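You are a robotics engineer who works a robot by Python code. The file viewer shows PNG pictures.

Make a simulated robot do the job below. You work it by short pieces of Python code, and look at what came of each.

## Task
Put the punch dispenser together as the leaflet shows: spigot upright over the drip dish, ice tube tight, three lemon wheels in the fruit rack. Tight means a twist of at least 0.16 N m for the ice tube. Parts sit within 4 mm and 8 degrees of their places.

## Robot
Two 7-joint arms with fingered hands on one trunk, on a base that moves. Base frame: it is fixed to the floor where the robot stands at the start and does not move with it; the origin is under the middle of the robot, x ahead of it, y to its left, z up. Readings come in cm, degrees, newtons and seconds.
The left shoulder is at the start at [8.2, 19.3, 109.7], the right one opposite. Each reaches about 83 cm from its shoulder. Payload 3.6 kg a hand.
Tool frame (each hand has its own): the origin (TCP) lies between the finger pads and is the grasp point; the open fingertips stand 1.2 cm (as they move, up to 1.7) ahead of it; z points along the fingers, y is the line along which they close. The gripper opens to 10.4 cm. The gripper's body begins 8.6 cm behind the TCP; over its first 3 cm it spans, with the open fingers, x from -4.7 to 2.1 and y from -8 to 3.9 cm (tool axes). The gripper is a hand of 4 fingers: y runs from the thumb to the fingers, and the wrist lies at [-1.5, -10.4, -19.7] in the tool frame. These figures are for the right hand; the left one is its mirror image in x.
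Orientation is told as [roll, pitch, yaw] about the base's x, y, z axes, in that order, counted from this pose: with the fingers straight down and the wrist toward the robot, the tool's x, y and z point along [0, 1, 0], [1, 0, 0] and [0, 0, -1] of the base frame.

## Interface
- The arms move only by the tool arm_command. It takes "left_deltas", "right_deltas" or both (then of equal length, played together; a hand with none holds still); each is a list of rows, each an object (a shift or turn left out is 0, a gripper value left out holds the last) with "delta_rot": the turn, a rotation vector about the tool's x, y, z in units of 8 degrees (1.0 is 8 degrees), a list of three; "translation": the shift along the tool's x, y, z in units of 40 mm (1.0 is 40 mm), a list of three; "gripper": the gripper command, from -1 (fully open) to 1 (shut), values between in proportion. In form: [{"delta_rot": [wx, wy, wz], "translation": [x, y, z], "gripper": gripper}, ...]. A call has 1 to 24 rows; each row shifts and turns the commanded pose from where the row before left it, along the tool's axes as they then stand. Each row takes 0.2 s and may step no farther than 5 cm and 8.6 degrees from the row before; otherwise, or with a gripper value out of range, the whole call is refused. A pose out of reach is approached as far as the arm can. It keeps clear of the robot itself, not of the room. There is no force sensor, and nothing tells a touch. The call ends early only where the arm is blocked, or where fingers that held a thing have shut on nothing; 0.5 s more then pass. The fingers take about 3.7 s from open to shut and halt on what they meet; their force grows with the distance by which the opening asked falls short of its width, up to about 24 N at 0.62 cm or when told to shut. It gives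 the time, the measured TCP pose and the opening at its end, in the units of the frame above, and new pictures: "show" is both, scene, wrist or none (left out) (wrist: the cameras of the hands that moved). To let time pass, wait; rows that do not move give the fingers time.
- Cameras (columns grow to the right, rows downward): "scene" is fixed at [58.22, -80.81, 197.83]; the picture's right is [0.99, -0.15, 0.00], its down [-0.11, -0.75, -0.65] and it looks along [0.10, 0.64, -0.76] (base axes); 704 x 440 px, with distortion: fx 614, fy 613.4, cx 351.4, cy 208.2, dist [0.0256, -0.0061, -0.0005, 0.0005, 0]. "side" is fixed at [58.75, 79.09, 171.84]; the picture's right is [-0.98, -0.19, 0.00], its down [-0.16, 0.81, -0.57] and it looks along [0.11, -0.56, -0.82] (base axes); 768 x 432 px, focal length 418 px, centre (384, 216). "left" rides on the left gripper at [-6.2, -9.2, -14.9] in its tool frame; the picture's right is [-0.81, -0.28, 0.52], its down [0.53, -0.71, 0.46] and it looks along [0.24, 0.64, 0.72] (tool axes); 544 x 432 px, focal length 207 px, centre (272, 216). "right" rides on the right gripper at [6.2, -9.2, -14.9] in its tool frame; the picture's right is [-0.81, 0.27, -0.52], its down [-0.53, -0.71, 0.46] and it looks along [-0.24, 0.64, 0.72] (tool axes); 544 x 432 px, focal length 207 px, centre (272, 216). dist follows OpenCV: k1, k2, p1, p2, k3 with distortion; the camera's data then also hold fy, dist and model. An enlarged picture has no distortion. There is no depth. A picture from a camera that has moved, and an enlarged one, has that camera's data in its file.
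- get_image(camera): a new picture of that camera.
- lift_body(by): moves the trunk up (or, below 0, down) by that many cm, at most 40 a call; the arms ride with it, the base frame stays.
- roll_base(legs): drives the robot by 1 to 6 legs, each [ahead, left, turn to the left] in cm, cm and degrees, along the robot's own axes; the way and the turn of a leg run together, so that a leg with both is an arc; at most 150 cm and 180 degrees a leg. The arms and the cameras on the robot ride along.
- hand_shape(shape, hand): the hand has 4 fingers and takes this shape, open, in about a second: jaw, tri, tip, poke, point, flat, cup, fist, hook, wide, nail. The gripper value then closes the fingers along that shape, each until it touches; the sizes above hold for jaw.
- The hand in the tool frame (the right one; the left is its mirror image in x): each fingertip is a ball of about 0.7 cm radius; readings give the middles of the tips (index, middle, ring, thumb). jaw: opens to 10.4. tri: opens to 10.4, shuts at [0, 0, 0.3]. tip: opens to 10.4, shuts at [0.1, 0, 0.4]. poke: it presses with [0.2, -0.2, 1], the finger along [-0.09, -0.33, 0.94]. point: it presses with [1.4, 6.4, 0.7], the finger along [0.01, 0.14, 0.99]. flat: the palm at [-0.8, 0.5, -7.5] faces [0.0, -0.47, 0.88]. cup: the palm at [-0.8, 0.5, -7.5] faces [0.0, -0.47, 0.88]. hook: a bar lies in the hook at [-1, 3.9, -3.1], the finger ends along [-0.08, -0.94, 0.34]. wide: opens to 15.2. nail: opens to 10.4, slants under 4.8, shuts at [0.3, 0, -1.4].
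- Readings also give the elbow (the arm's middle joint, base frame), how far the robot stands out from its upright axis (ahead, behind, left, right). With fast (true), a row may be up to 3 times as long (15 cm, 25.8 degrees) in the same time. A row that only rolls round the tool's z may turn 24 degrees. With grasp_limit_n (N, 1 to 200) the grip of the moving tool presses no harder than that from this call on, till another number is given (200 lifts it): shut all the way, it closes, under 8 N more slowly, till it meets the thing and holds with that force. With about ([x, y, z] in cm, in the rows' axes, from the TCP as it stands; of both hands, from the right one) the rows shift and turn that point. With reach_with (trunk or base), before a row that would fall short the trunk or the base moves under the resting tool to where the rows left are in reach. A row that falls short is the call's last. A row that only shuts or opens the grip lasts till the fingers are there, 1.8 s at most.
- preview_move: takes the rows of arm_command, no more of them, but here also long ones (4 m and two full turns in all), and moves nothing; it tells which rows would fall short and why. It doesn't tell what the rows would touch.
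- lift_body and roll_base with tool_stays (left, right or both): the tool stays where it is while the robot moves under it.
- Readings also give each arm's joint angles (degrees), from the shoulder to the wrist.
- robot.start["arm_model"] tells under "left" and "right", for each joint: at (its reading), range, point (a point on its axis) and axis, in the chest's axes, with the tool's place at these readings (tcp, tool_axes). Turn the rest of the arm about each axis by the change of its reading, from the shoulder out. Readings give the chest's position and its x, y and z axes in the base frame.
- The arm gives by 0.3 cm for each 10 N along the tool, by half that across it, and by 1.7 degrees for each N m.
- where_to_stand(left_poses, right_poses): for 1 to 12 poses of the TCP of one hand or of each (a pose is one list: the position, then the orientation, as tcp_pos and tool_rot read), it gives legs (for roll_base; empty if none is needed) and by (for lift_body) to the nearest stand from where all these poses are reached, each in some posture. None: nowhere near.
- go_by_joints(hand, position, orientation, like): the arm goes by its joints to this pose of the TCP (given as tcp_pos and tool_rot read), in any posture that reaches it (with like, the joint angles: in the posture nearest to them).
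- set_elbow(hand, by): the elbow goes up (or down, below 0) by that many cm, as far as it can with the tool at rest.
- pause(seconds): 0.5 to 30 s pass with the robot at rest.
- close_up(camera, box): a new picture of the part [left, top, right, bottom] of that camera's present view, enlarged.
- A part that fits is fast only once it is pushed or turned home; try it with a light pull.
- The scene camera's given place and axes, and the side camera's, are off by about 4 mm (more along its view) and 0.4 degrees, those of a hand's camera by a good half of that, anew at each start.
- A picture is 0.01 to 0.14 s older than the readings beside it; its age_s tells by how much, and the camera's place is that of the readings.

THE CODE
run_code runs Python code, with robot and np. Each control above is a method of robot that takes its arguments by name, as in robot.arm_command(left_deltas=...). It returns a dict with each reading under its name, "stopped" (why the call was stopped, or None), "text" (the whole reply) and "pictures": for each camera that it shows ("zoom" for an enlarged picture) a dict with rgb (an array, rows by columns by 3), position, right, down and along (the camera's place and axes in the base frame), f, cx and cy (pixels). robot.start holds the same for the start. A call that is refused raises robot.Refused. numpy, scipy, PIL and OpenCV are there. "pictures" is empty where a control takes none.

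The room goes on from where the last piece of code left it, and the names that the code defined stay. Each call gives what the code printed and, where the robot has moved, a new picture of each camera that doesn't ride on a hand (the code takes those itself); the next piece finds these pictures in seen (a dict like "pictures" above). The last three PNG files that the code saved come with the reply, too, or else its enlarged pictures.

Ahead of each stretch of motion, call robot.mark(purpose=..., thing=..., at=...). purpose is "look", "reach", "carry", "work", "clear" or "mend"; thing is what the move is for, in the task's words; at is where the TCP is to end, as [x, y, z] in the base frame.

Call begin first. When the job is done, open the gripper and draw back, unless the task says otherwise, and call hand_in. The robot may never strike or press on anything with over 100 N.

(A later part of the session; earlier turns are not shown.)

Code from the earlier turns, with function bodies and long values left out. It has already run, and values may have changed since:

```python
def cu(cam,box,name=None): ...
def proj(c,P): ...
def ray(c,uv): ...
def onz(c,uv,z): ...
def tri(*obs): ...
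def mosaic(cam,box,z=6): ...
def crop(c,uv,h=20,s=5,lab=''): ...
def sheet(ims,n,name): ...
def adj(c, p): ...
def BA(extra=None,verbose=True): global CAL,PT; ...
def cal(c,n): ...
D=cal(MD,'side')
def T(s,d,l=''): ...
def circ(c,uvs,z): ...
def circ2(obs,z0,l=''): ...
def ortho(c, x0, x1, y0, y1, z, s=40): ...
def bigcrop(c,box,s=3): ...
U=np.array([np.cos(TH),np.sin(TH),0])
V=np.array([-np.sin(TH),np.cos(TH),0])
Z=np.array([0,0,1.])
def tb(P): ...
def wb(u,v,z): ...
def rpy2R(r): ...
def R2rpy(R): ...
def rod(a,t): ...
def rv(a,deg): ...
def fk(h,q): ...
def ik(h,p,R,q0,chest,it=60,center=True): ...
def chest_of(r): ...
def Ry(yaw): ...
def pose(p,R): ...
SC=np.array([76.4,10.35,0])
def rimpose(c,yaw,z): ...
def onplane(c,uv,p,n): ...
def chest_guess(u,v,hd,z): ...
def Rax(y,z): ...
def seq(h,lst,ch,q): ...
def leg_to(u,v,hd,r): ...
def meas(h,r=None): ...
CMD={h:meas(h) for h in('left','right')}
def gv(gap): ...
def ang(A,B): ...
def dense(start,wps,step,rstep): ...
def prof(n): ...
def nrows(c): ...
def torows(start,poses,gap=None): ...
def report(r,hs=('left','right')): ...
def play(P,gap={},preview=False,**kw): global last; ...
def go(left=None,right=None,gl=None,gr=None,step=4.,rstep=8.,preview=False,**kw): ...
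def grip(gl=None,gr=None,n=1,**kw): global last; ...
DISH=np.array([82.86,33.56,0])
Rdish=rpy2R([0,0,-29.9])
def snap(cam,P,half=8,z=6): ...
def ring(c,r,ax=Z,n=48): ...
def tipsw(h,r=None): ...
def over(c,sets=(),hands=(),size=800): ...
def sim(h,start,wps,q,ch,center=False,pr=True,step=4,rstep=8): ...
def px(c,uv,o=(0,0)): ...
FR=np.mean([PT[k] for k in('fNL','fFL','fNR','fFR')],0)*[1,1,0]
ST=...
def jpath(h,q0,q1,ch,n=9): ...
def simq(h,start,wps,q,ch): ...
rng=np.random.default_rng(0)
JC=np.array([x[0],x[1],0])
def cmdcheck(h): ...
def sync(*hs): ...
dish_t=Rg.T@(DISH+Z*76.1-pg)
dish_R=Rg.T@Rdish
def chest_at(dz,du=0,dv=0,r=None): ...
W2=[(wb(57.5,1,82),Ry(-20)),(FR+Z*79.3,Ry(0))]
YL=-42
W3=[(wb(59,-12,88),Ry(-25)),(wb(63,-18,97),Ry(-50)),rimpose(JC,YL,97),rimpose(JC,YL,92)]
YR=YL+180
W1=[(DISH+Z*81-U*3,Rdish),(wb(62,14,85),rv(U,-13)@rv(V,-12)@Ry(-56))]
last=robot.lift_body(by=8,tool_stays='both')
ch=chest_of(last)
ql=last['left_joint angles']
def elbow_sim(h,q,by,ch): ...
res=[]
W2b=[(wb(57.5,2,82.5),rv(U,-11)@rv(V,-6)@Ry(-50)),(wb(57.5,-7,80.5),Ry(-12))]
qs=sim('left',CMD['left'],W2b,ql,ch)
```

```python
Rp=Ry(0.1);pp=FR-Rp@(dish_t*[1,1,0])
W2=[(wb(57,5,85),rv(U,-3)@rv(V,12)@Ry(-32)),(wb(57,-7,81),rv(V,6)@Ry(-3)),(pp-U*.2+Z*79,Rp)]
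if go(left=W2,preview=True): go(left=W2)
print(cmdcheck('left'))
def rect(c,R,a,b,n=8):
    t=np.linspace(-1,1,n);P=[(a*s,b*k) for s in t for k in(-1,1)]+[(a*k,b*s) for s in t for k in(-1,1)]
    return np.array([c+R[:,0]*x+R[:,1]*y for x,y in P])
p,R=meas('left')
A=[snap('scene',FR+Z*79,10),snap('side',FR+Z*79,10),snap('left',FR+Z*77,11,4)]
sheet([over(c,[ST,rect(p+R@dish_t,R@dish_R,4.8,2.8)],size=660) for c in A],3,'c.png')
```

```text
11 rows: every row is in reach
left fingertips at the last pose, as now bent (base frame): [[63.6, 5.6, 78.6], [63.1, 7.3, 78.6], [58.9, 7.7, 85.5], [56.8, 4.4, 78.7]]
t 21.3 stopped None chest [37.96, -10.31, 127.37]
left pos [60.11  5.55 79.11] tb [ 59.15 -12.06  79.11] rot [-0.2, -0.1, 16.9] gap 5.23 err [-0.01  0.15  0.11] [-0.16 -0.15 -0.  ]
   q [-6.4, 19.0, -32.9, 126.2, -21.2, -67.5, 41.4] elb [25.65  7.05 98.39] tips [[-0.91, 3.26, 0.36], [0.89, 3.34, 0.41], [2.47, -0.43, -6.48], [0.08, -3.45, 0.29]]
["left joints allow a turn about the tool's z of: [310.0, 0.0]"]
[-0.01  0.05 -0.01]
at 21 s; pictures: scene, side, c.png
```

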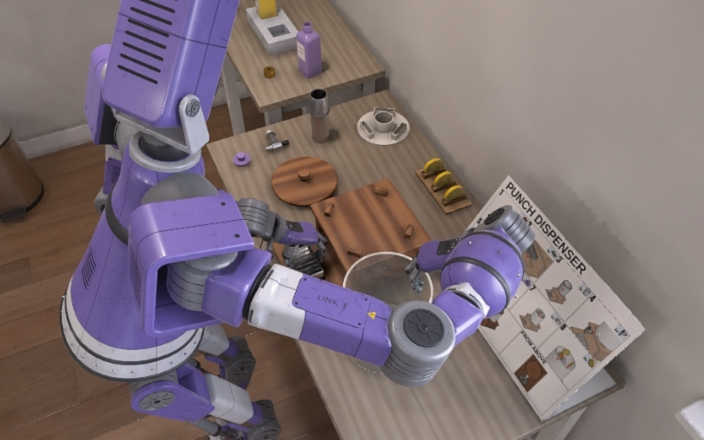

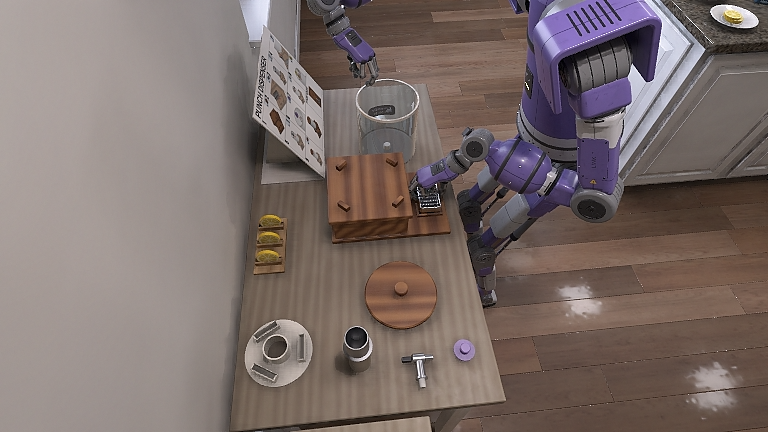

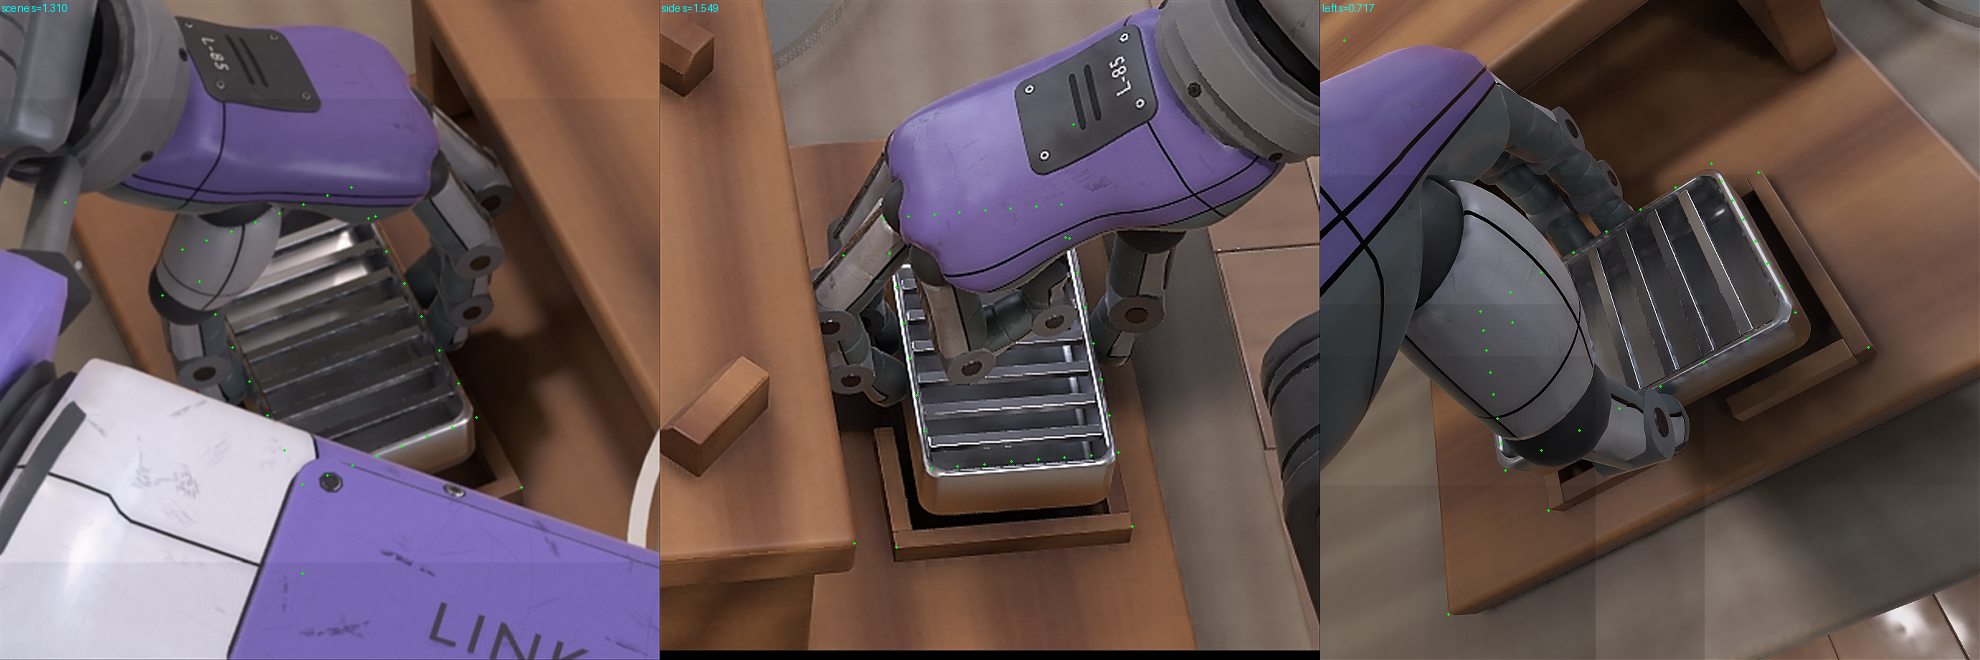

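```python
go(left=[(pp-V*.08+Z*78.4,Rp),(pp-V*.08+Z*77.35,Rp)],step=.7)
robot.mark(purpose='clear',thing='drip dish',at=[60.0,5.5,80.0])
grip(gl=6.4)
A=[snap('scene',FR+Z*79,10),snap('side',FR+Z*79,10),snap('left',FR+Z*77,11,4)]
sheet([over(c,[ST,rect(FR+Z*77.6,Ry(0),4.8,2.8)],size=660) for c in A],3,'c.png')
ch=chest_of(last);ql=last['left_joint angles']
W3=[(pp+Z*79.3-U*.2,Rp),(wb(58,-12.5,86),Ry(-20)),(wb(60,-17,96),Ry(-48)),rimpose(JC,YL,97)]
q=sim('left',CMD['left'],W3,ql,ch)[-1];go(left=W3,preview=True)
def jarpath(Y): return [rimpose(JC,Y,92),rimpose(JC,Y-3,97),rimpose(JC+U*4,Y-25,106),rimpose((JC+SC)/2+U*2,Y-60,107),rimpose(SC,Y-96,106),rimpose(SC,Y-96,102.5)]
q=sim('left',W3[-1],jarpath(YL),q,ch)[-1]
go(left=W3+jarpath(YL),preview=True)
```

```text
t 22.4 stopped None chest [37.84, -10.39, 127.57]
left pos [60.36  5.4  77.94] tb [ 59.34 -12.28  77.94] rot [-0.2, -0.2, 16.9] gap 5.29 err [0.03 0.02 0.59] [-0.13 -0.25 -0.  ]
   q [-6.1, 18.5, -32.8, 123.3, -21.6, -65.2, 42.1] elb [26.22  6.86 98.1 ] tips [[-0.91, 3.26, 0.36], [0.96, 3.31, 0.42], [2.47, -0.43, -6.48], [0.08, -3.45, 0.29]]
["left joints allow a turn about the tool's z of: [300.0, 0.0]"]
t 23.9 stopped None chest [37.89, -10.38, 127.55]
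left pos [60.36  5.44 77.47] tb [ 59.36 -12.24  77.47] rot [-0.2, -0.2, 16.9] gap 6.46 err [0.03 0.06 0.12] [-0.13 -0.25 -0.  ]
   q [-6.1, 18.5, -32.9, 122.6, -21.8, -64.5, 42.4] elb [25.87  6.8  98.19] tips [[-0.78, 3.91, 0.4], [0.81, 3.98, 0.43], [2.52, -0.54, -6.06], [0.0, -4.09, 0.29]]
["left joints allow a turn about the tool's z of: [300.0, 0.0]"]
[ -6  19 -33 126 -22 -68  41] e 0.0 m 18 tcp [ 59. -12.  79.] elb [26.  7. 98.] wr [ 49. -11.  99.]
[ -5  24 -33 133 -15 -71  35] e 0.0 m 11 tcp [ 59. -12.  82.] elb [27.  9. 99.] wr [ 48.  -9. 102.]
[ -3  28 -34 138  -8 -72  30] e 0.0 m 6 tcp [ 58. -12.  85.] elb [ 28.  12. 100.] wr [ 48.  -8. 104.]
[  0  32 -34 142   0 -76  25] e 0.0 m 2 tcp [ 58. -13.  87.] elb [ 30.  13. 100.] wr [ 49.  -7. 107.]
[  7  33 -34 144  10 -82  20] e 1.9 m 0 tcp [ 58. -14.  91.] elb [ 33.  14. 100.] wr [ 51.  -7. 109.]
[ 15  32 -34 144  19 -89  16] e 3.2 m 0 tcp [ 59. -15.  94.] elb [ 37.  13. 100.] wr [ 53.  -7. 112.]
[ 23  29 -35 144  27 -93  12] e 2.2 m 0 tcp [ 60. -17.  96.] elb [41. 12. 99.] wr [ 55.  -8. 114.]
[ 28  22 -41 144  23 -97  14] e 0.1 m 0 tcp [ 61. -20.  97.] elb [43.  8. 98.] wr [ 55. -11. 116.]
[  31   15  -47  140   16 -101   17] e 0.0 m 4 tcp [ 61. -24.  97.] elb [45.  4. 98.] wr [ 55. -15. 117.]
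[  34    8  -52  135   11 -102   19] e 0.0 m 9 tcp [ 62. -28.  97.] elb [46.  1. 98.] wr [ 55. -20. 117.]
[  35    5  -54  132    8 -102   20] e 0.0 m 12 tcp [ 62. -30.  97.] elb [47. -1. 98.] wr [ 55. -22. 117.]
11 rows: left hand would fall short: row 5, 6 (row 5: joint 4 at its end (1 is at the shoulder); short by 2.4 cm and 5.0 degrees; another posture of the arm reaches the last pose; with reach_with the robot looks for a place from which the rows are in reach)
left fingertips at the last pose, as now bent (base frame): [[70.9, -12.8, 96.7], [71.7, -11.3, 96.7], [68.2, -7.9, 103.2], [64.0, -8.7, 96.8]]
[ 33   7 -54 130   7 -98  20] e 0.0 m 14 tcp [ 62. -30.  95.] elb [46. -0. 97.] wr [ 55. -22. 115.]
[ 31   9 -55 128   7 -93  19] e 0.0 m 16 tcp [ 62. -30.  93.] elb [45.  1. 97.] wr [ 55. -21. 112.]
[  35    7  -53  132   11 -100   18] e 0.0 m 12 tcp [ 62. -29.  97.] elb [47. -0. 98.] wr [ 56. -21. 116.]
[  41    5  -48  132   21 -105   13] e 0.0 m 10 tcp [ 63. -29. 100.] elb [50. -1. 99.] wr [ 58. -20. 120.]
[  47    3  -42  128   31 -107    8] e 0.0 m 8 tcp [ 66. -29. 103.] elb [ 53.  -2. 101.] wr [ 61. -19. 123.]
[  53    3  -36  123   41 -108    1] e 0.0 m 7 tcp [ 68. -28. 106.] elb [ 56.  -2. 103.] wr [ 65. -18. 125.]
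[  55    5  -32  118   49 -107   -8] e 0.0 m 8 tcp [ 70. -26. 106.] elb [ 57.  -1. 104.] wr [ 68. -16. 126.]
[  58    8  -29  114   57 -107  -17] e 0.0 m 8 tcp [ 71. -24. 107.] elb [ 58.   1. 105.] wr [ 71. -13. 126.]
[  60   11  -25  109   65 -108  -28] e 0.0 m 7 tcp [ 73. -21. 107.] elb [ 58.   3. 106.] wr [ 74. -10. 127.]
[  62   14  -23  102   71 -110  -38] e 0.0 m 5 tcp [ 75. -18. 107.] elb [ 59.   5. 107.] wr [ 77.  -7. 127.]
[  65   16  -23   95   76 -113  -49] e 0.0 m 2 tcp [ 76. -15. 107.] elb [ 60.   6. 109.] wr [ 80.  -5. 127.]
[  69   18  -24   86   80 -115  -60] e 0.0 m 0 tcp [ 78. -13. 107.] elb [ 61.   7. 111.] wr [ 83.  -3. 127.]
[  75   21  -31   76   85 -115  -72] e 0.0 m 0 tcp [ 80. -10. 107.] elb [ 62.   8. 114.] wr [ 86.  -2. 127.]
[  82   23  -39   66   91 -115  -84] e 0.1 m 0 tcp [ 81.  -8. 107.] elb [ 63.   9. 117.] wr [ 89.  -0. 126.]
[  88   23  -50   57   95 -115  -97] e 0.1 m 0 tcp [ 82.  -7. 106.] elb [ 64.   9. 120.] wr [ 91.   0. 126.]
[  89   22  -54   53   95 -115 -104] e 0.1 m 0 tcp [ 83.  -6. 104.] elb [ 64.   8. 120.] wr [ 91.  -0. 124.]
[  87   22  -54   53   94 -113 -105] e 0.0 m 2 tcp [ 83.  -6. 102.] elb [ 64.   8. 119.] wr [ 91.  -0. 122.]
27 rows: left hand would fall short: row 5, 6, 7 (row 5: joint 4 at its end (1 is at the shoulder); short by 5.7 cm and 13.0 degrees; another posture of the arm reaches the last pose; with reach_with the robot looks for a place from which the rows are in reach)
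left fingertips at the last pose, as now bent (base frame): [[78.2, 15.1, 102.1], [79.6, 14.2, 102.1], [83.4, 17.3, 108.6], [83.1, 21.6, 102.2]]
at 24 s; pictures: scene, side, c.png
```

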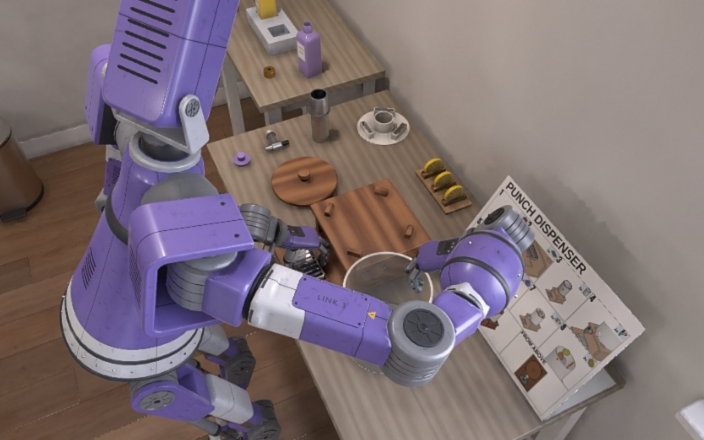

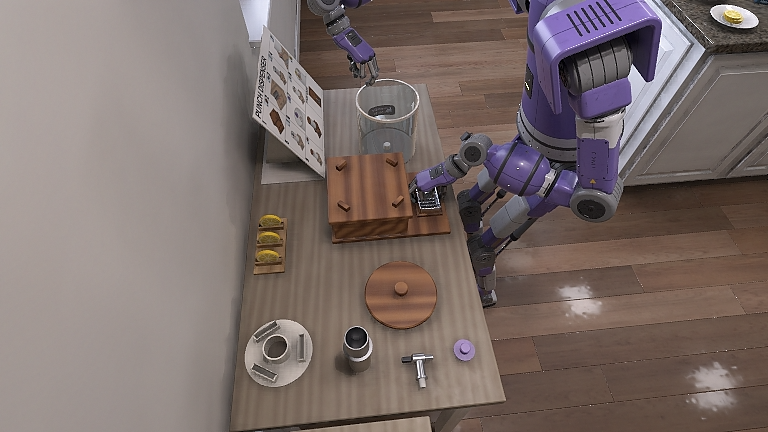

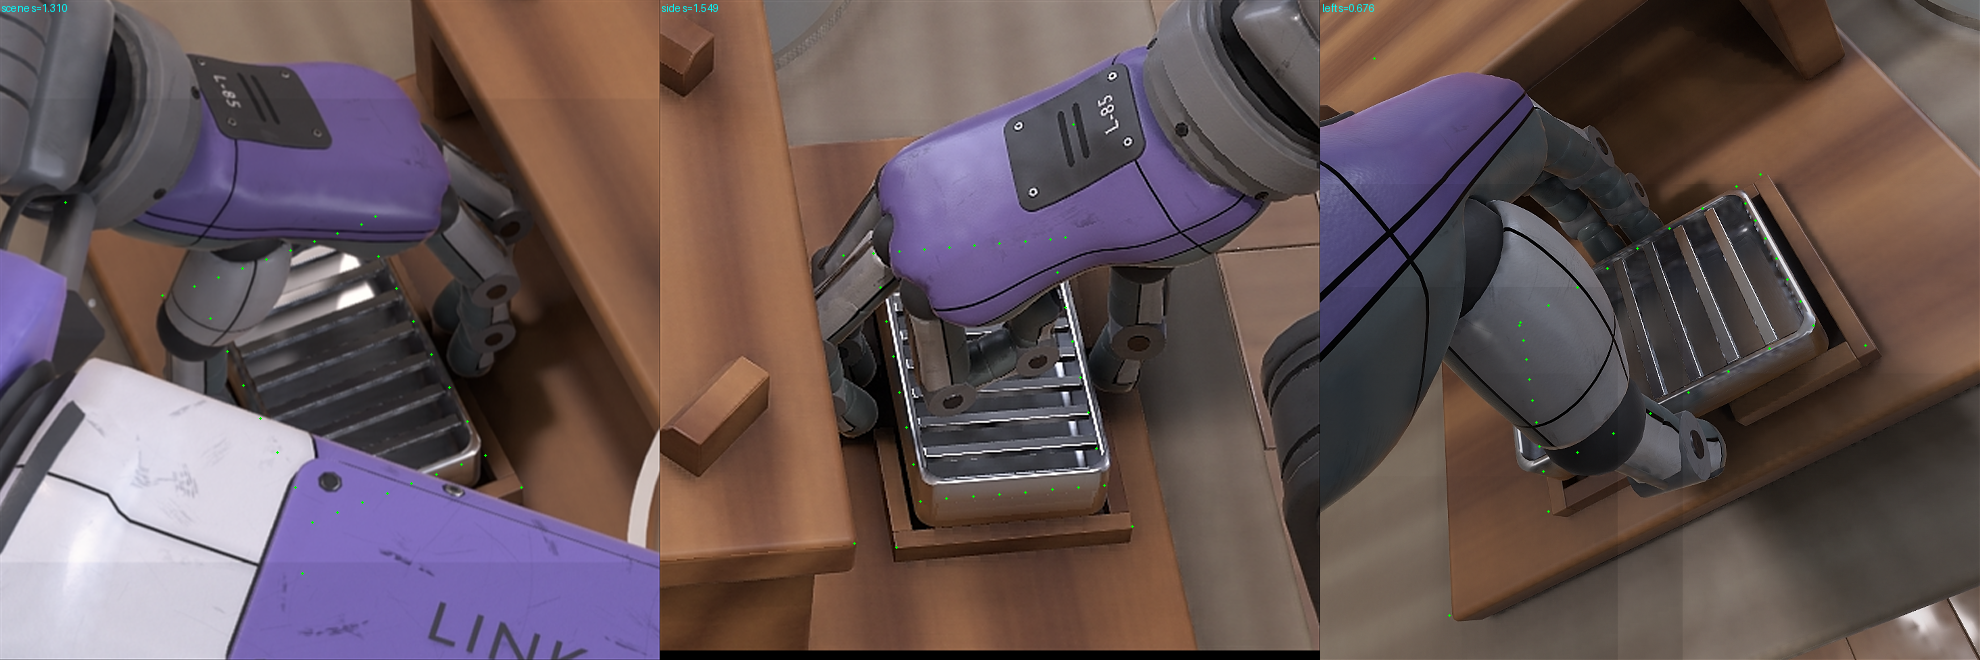

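```python
def tcam(c):
    d=dict(c)
    for k in('position','right','down','along'): d[k]=tb(c[k])
    return d
sheet([ortho(tcam(c),54,65,-20,-4,z,55) for c,z in[(A[1],76.5),(D,76.5),(A[1],78.4),(A[2],77.6),(A[0],77.6),(A[2],76.5)]],2,'c.png')
```

```text
at 24 s; pictures: c.png
```

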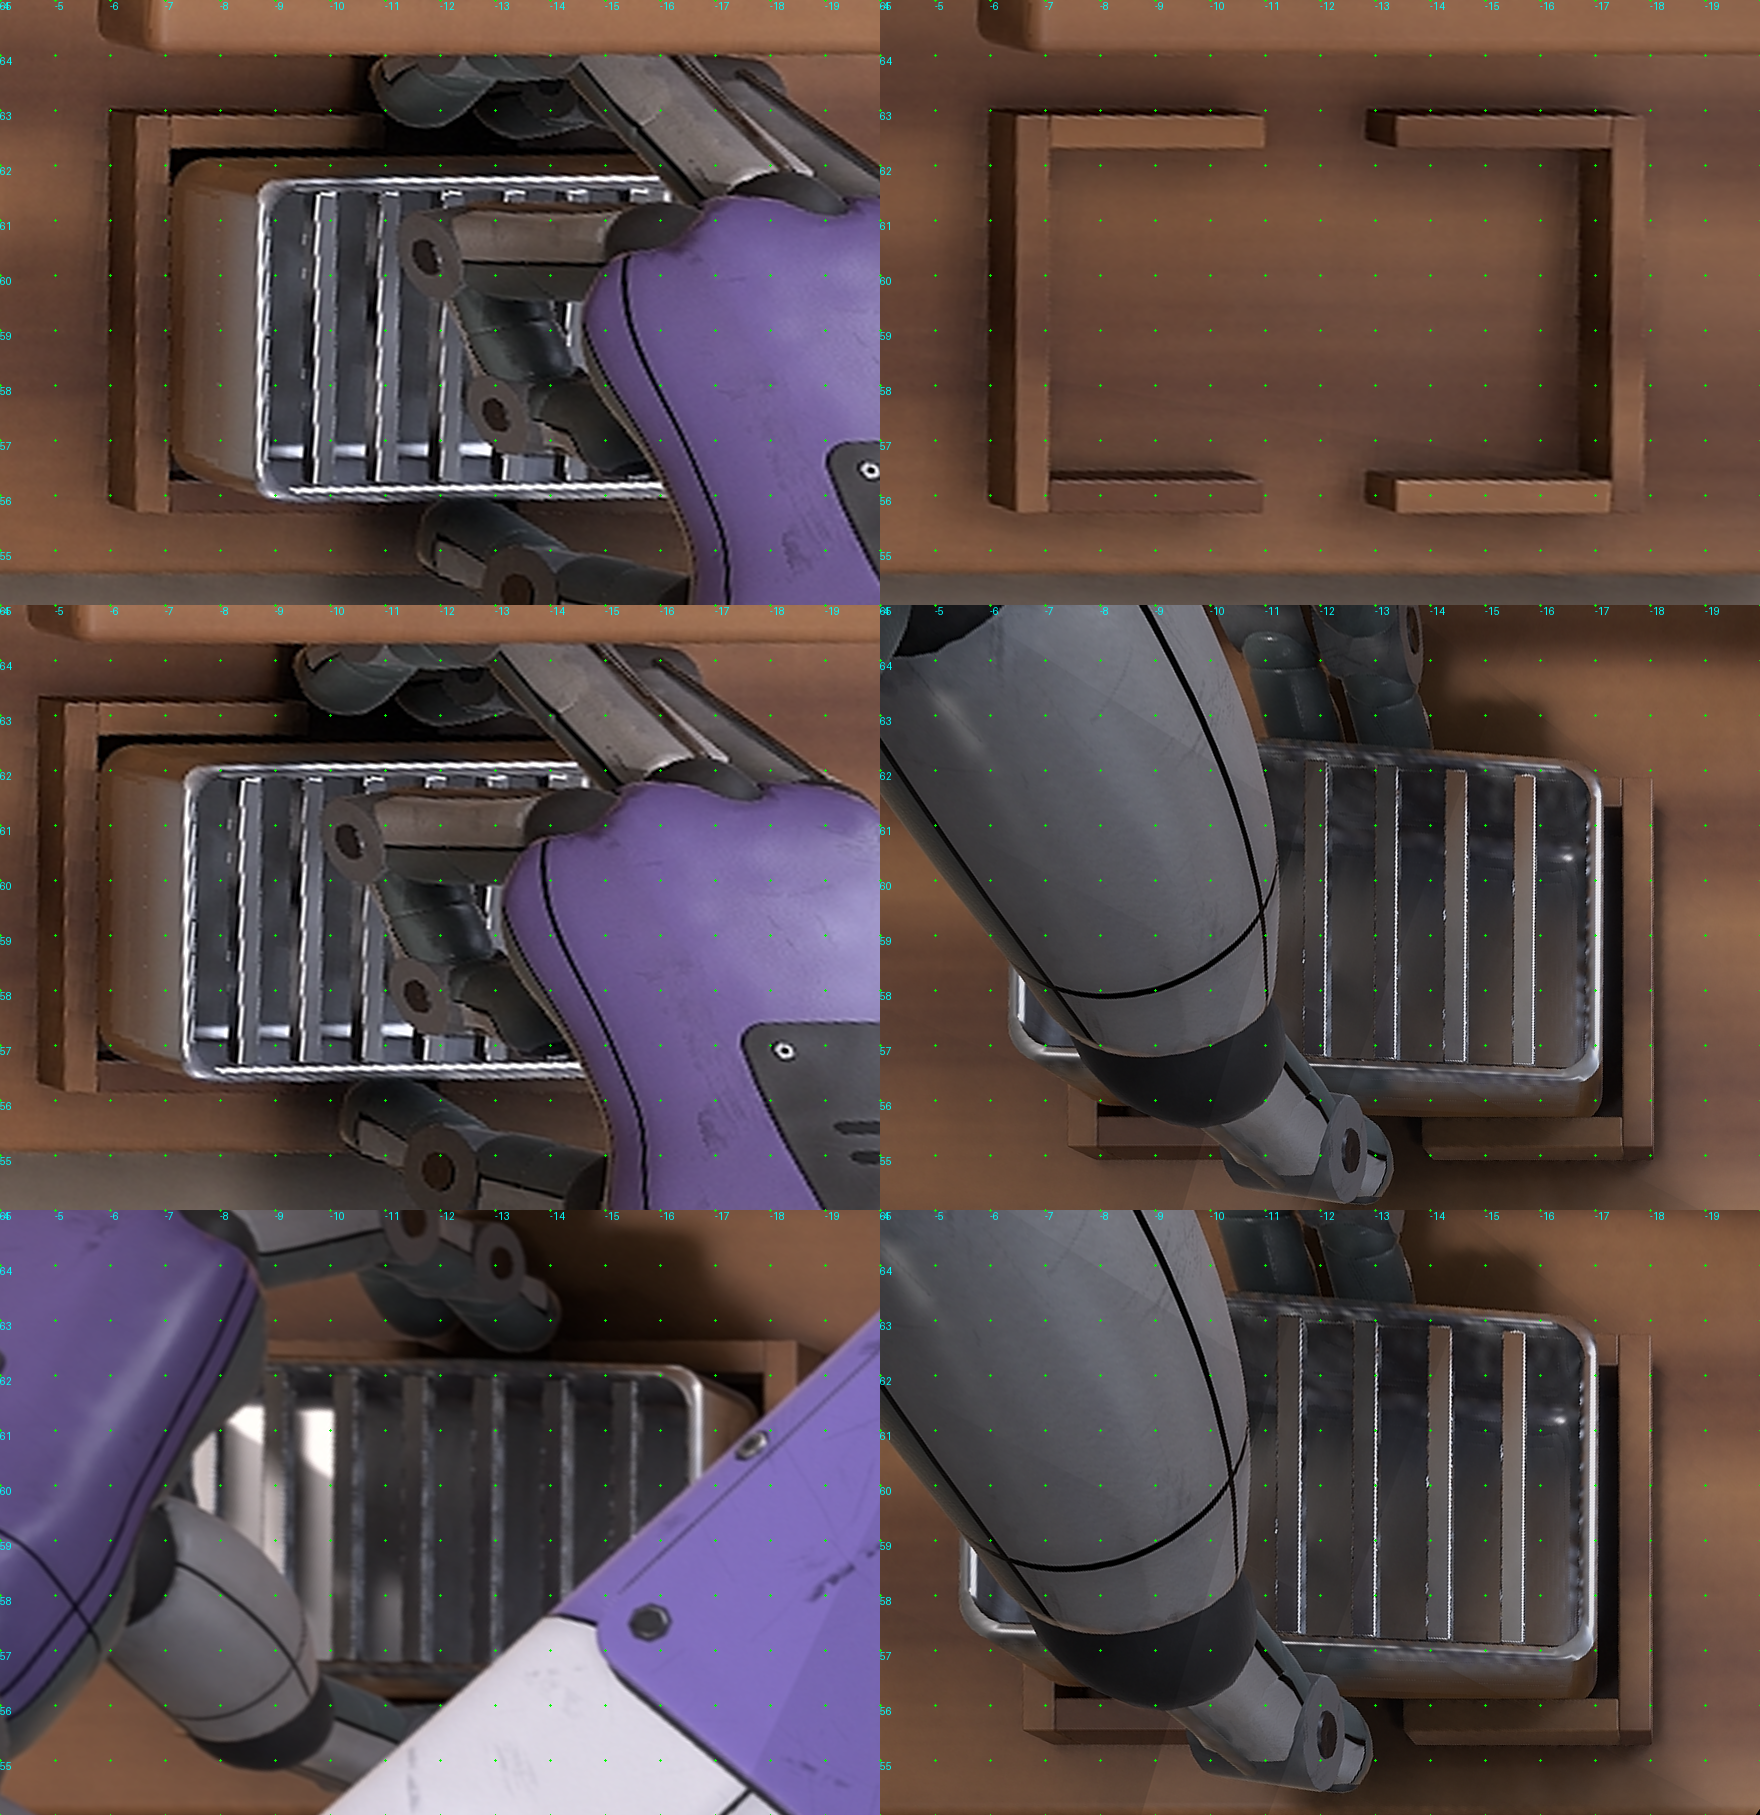

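```python
CALOBS=[('left',A[2],{'fNL':tb(onz(A[2],proj(tcam(A[2]),[55.3,-6.6,76.5]),76.5))})]
Aold=A
robot.mark(purpose='mend',thing='drip dish',at=[60.4,5.1,77.3])
grip(gl=4.8,grasp_limit_n=4)
p,R=CMD['left']
go(left=[(p-V*.3,R)])
grip(gl=6.4)
A=[snap('scene',FR+Z*79,10),snap('side',FR+Z*79,10),snap('left',FR+Z*77,11,4)]
sheet([over(c,[ST,rect(FR+Z*77.6,Ry(0),4.9,2.85)],size=660) for c in A],3,'c.png')
```

```text
t 25.2 stopped None chest [37.94, -10.32, 127.51]
left pos [60.44  5.46 77.44] tb [ 59.44 -12.24  77.44] rot [-0.3, -0.3, 17.0] gap 5.52 err [0.11 0.08 0.09] [-0.2  -0.37  0.1 ]
   q [-6.2, 18.5, -32.9, 122.8, -21.9, -64.5, 42.4] elb [25.87  6.8  98.19] tips [[-0.85, 3.36, 0.35], [0.85, 3.59, 0.41], [2.5, -0.7, -6.17], [0.01, -3.55, 0.26]]
["left joints allow a turn about the tool's z of: [300.0, 0.0]"]
t 25.7 stopped None chest [37.92, -10.29, 127.51]
left pos [60.38  5.29 77.57] tb [ 59.33 -12.39  77.57] rot [-0.2, -0.3, 17.0] gap 5.48 err [-0.04  0.2   0.22] [-0.1  -0.35  0.1 ]
   q [-6.1, 18.2, -33.0, 122.6, -22.2, -64.7, 42.4] elb [25.88  6.55 98.46] tips [[-0.85, 3.36, 0.35], [0.77, 3.48, 0.4], [2.48, -0.53, -6.1], [0.0, -3.63, 0.28]]
["left joints allow a turn about the tool's z of: [300.0, 0.0]"]
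t 27.0 stopped None chest [37.94, -10.32, 127.5]
left pos [60.49  5.13 77.46] tb [ 59.39 -12.57  77.46] rot [-0.4, -0.2, 16.8] gap 6.54 err [0.07 0.04 0.11] [-0.32 -0.31 -0.1 ]
   q [-6.0, 18.1, -33.1, 122.4, -22.1, -64.6, 42.3] elb [26.02  6.57 98.16] tips [[-0.82, 3.99, 0.4], [0.83, 3.95, 0.43], [2.48, -0.53, -6.1], [0.0, -3.92, 0.35]]
["left joints allow a turn about the tool's z of: [300.0, 0.0]"]
at 27 s; pictures: scene, side, c.png
```

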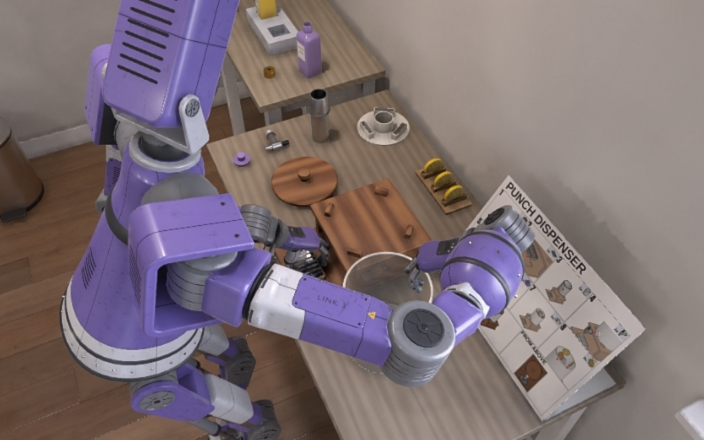

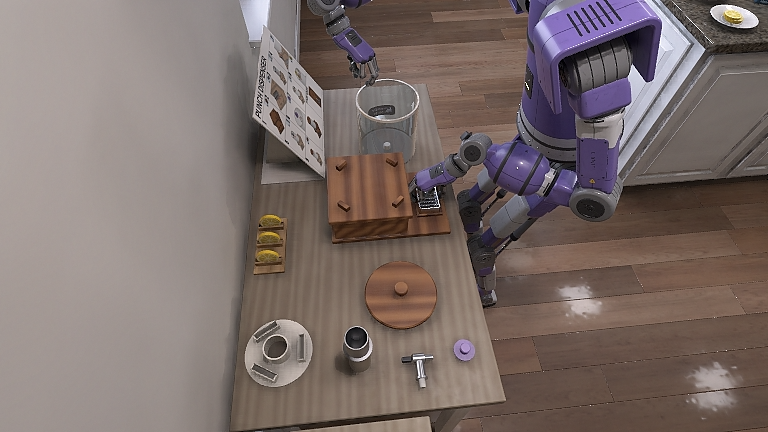

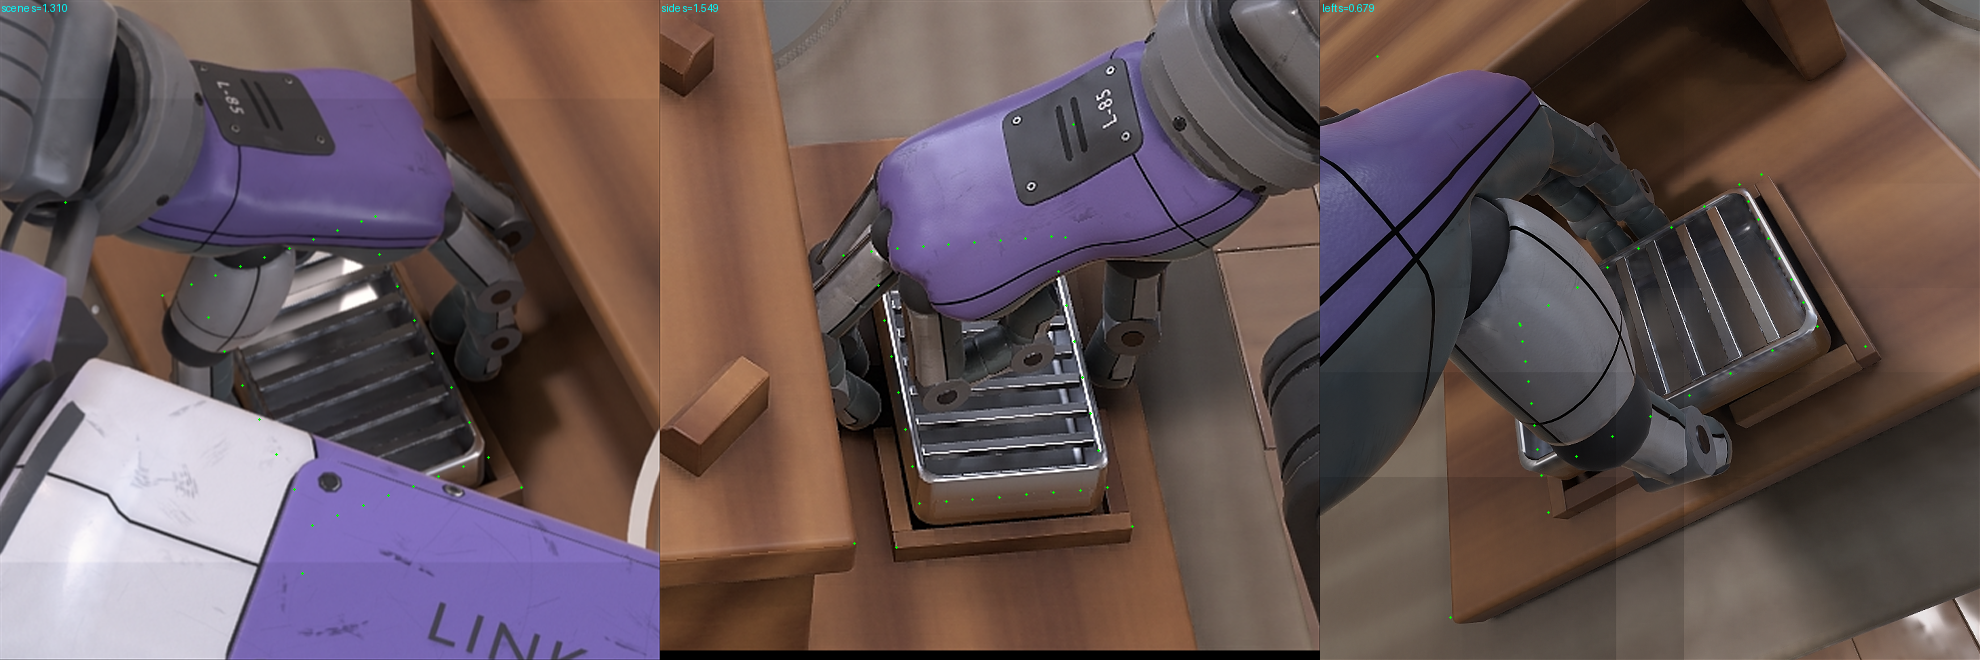

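```python
sheet([ortho(tcam(c),54,65,-20,-4,z,55) for c,z in[(A[1],76.5),(A[0],76.5),(A[1],78.2),(A[2],78.2),(A[0],78.2),(A[2],76.5)]],2,'c.png')
B=[snap('side',FR+Z*77+V*3,5),snap('scene',FR+Z*77-V*3+U*2,5)]
sheet([over(c,size=900) for c in B],2,'d.png')
```

```text
at 27 s; pictures: c.png, d.png
```

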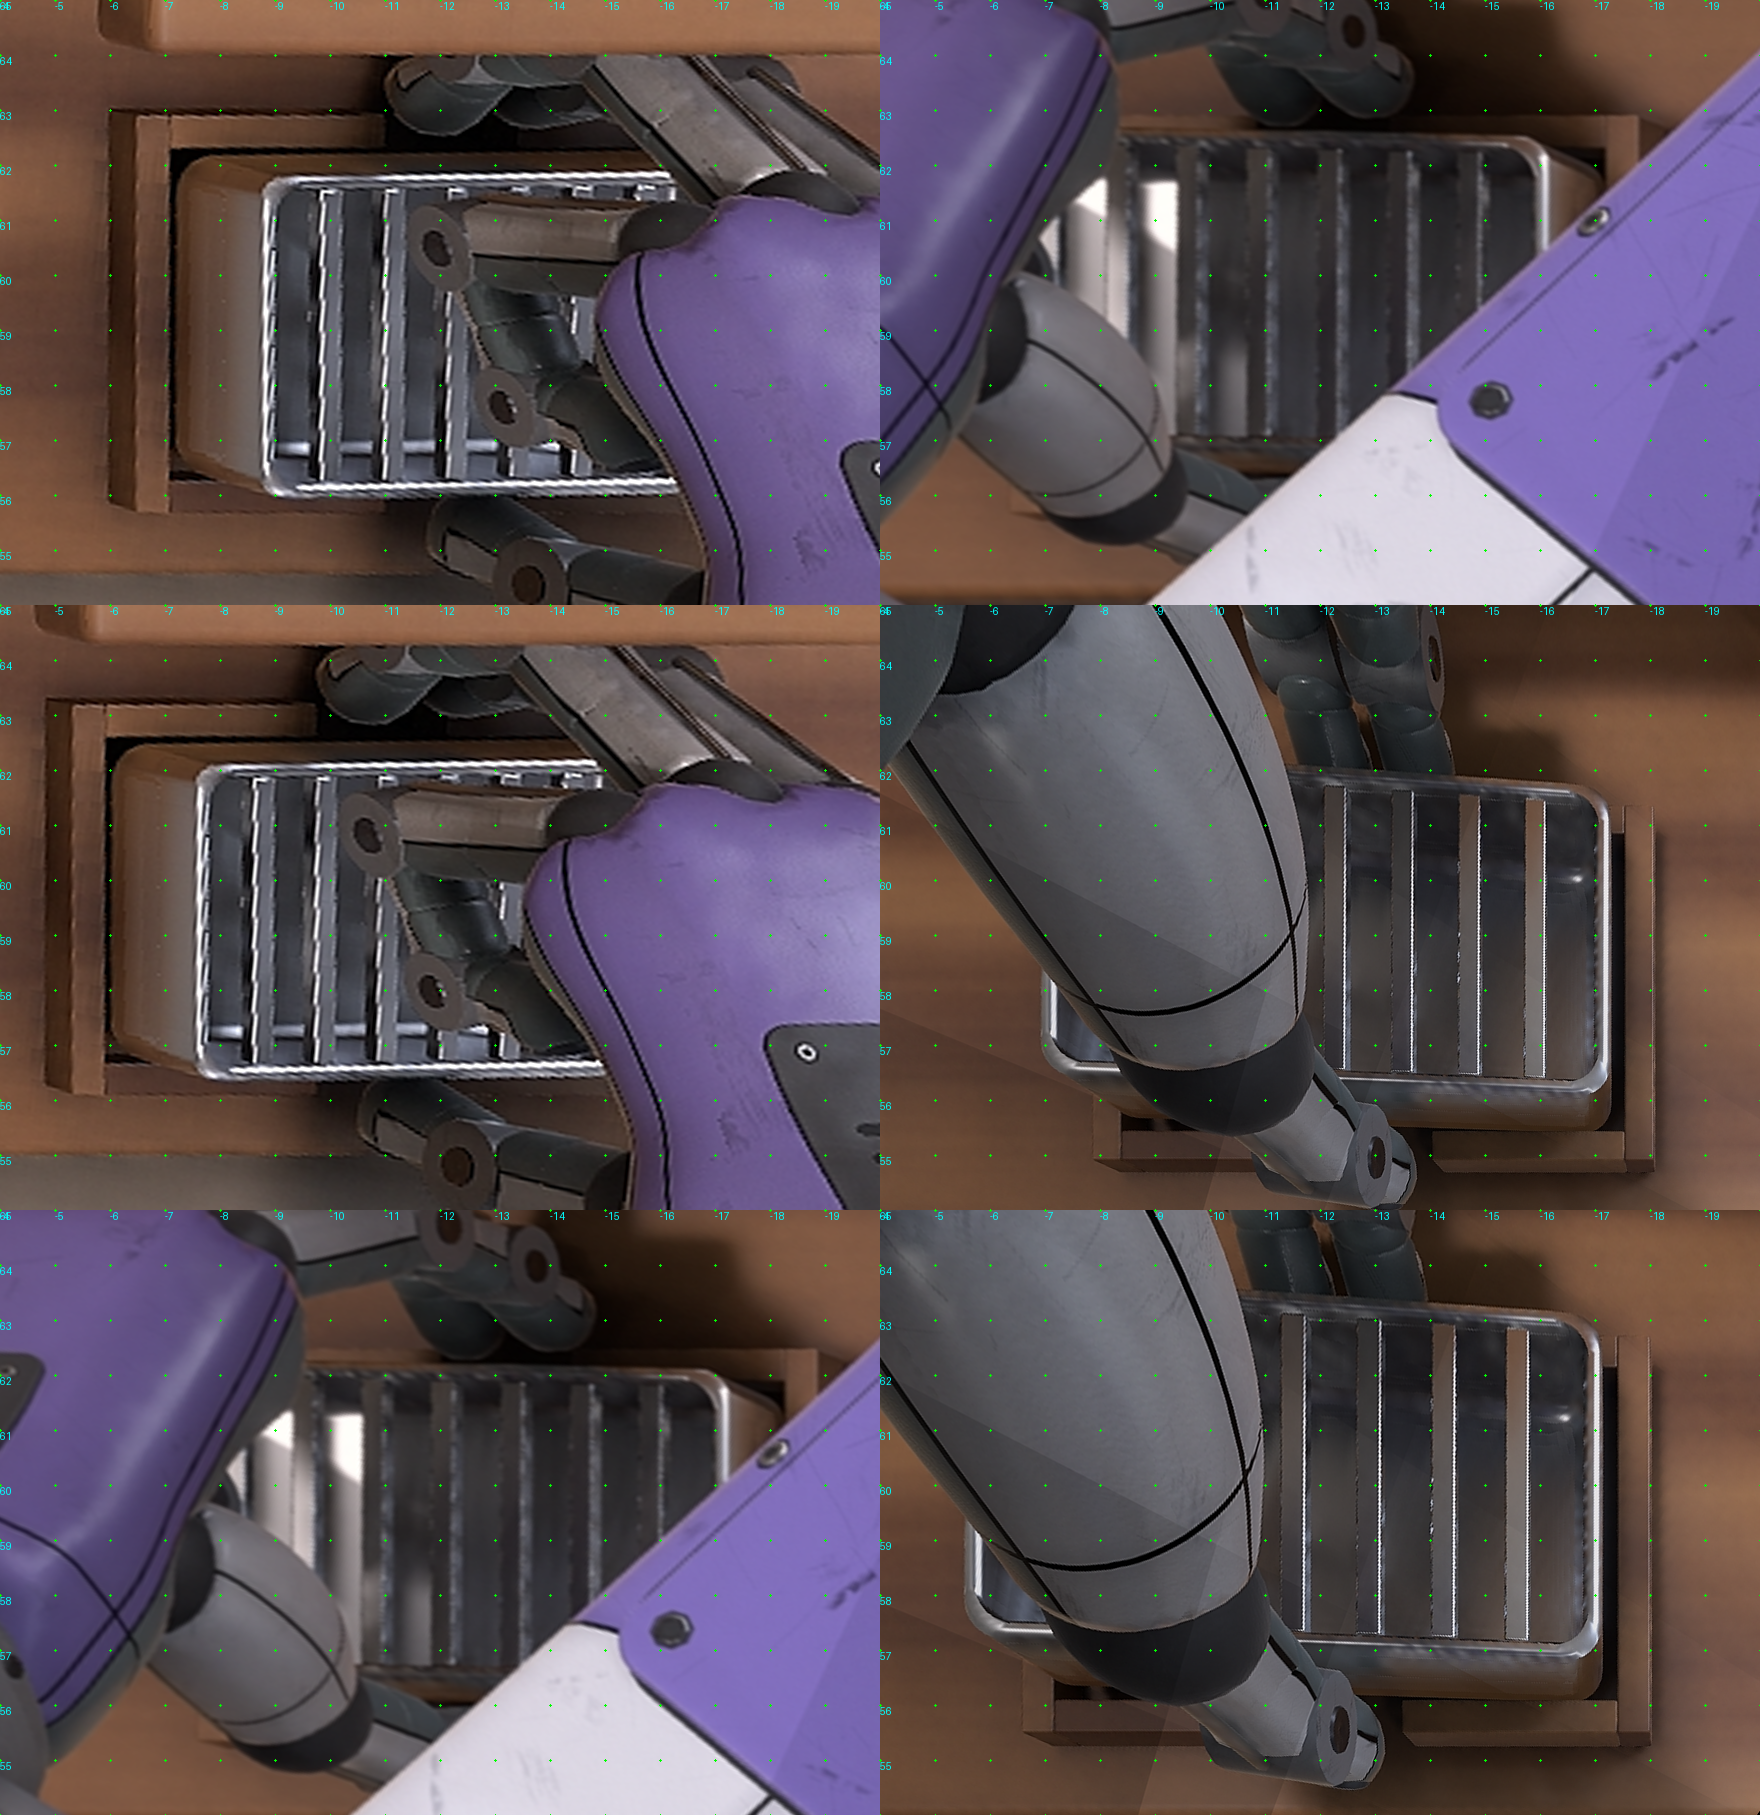

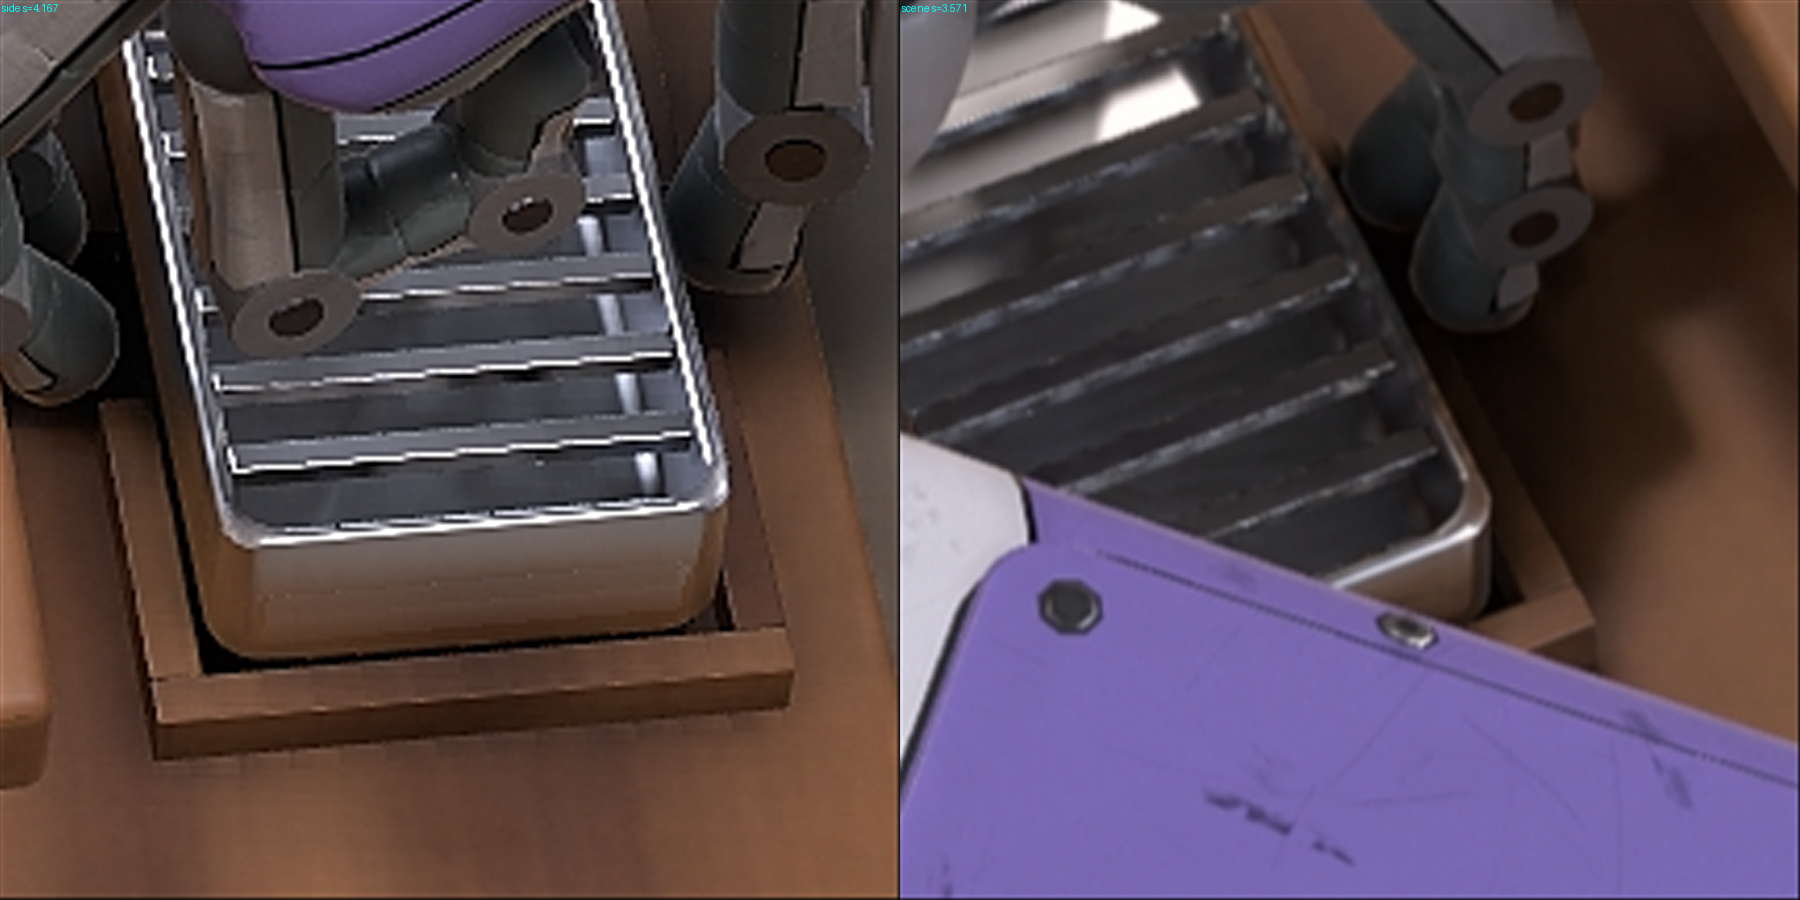

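```python
grip(gl=4.8,grasp_limit_n=5)
p,R=CMD['left']
go(left=[(p-V*.22+Z*.3-U*.03,rv(Z,.7)@R)])
A=[snap('scene',FR+Z*79,10),snap('side',FR+Z*79,10),snap('left',FR+Z*77,11,4)]
sheet([ortho(tcam(c),54,65,-20,-4,z,55) for c,z in[(A[1],76.5),(A[2],76.5),(A[1],78.7),(A[0],77.95)]],2,'c.png')
```

```text
t 28.1 stopped None chest [37.93, -10.31, 127.51]
left pos [60.51  5.25 77.51] tb [ 59.44 -12.46  77.51] rot [-0.4, -0.3, 16.9] gap 5.47 err [0.09 0.16 0.16] [-0.3 -0.4 -0. ]
   q [-6.0, 18.1, -33.1, 122.5, -22.1, -64.6, 42.4] elb [25.9   6.82 98.29] tips [[-0.83, 3.52, 0.39], [0.82, 3.39, 0.41], [2.5, -0.72, -5.91], [0.0, -3.49, 0.28]]
["left joints allow a turn about the tool's z of: [300.0, 0.0]"]
t 28.7 stopped None chest [37.95, -10.32, 127.5]
left pos [60.58  4.9  77.72] tb [ 59.41 -12.82  77.72] rot [-0.3, -0.1, 17.7] gap 5.37 err [0.13 0.03 0.07] [-0.26 -0.19  0.1 ]
   q [-6.1, 17.2, -33.2, 122.7, -23.1, -65.6, 42.5] elb [25.63  6.32 98.03] tips [[-0.97, 3.4, 0.4], [0.97, 3.28, 0.42], [2.5, -0.56, -6.29], [-0.02, -3.61, 0.29]]
["left joints allow a turn about the tool's z of: [310.0, 0.0]"]
at 29 s; pictures: scene, side, c.png
```

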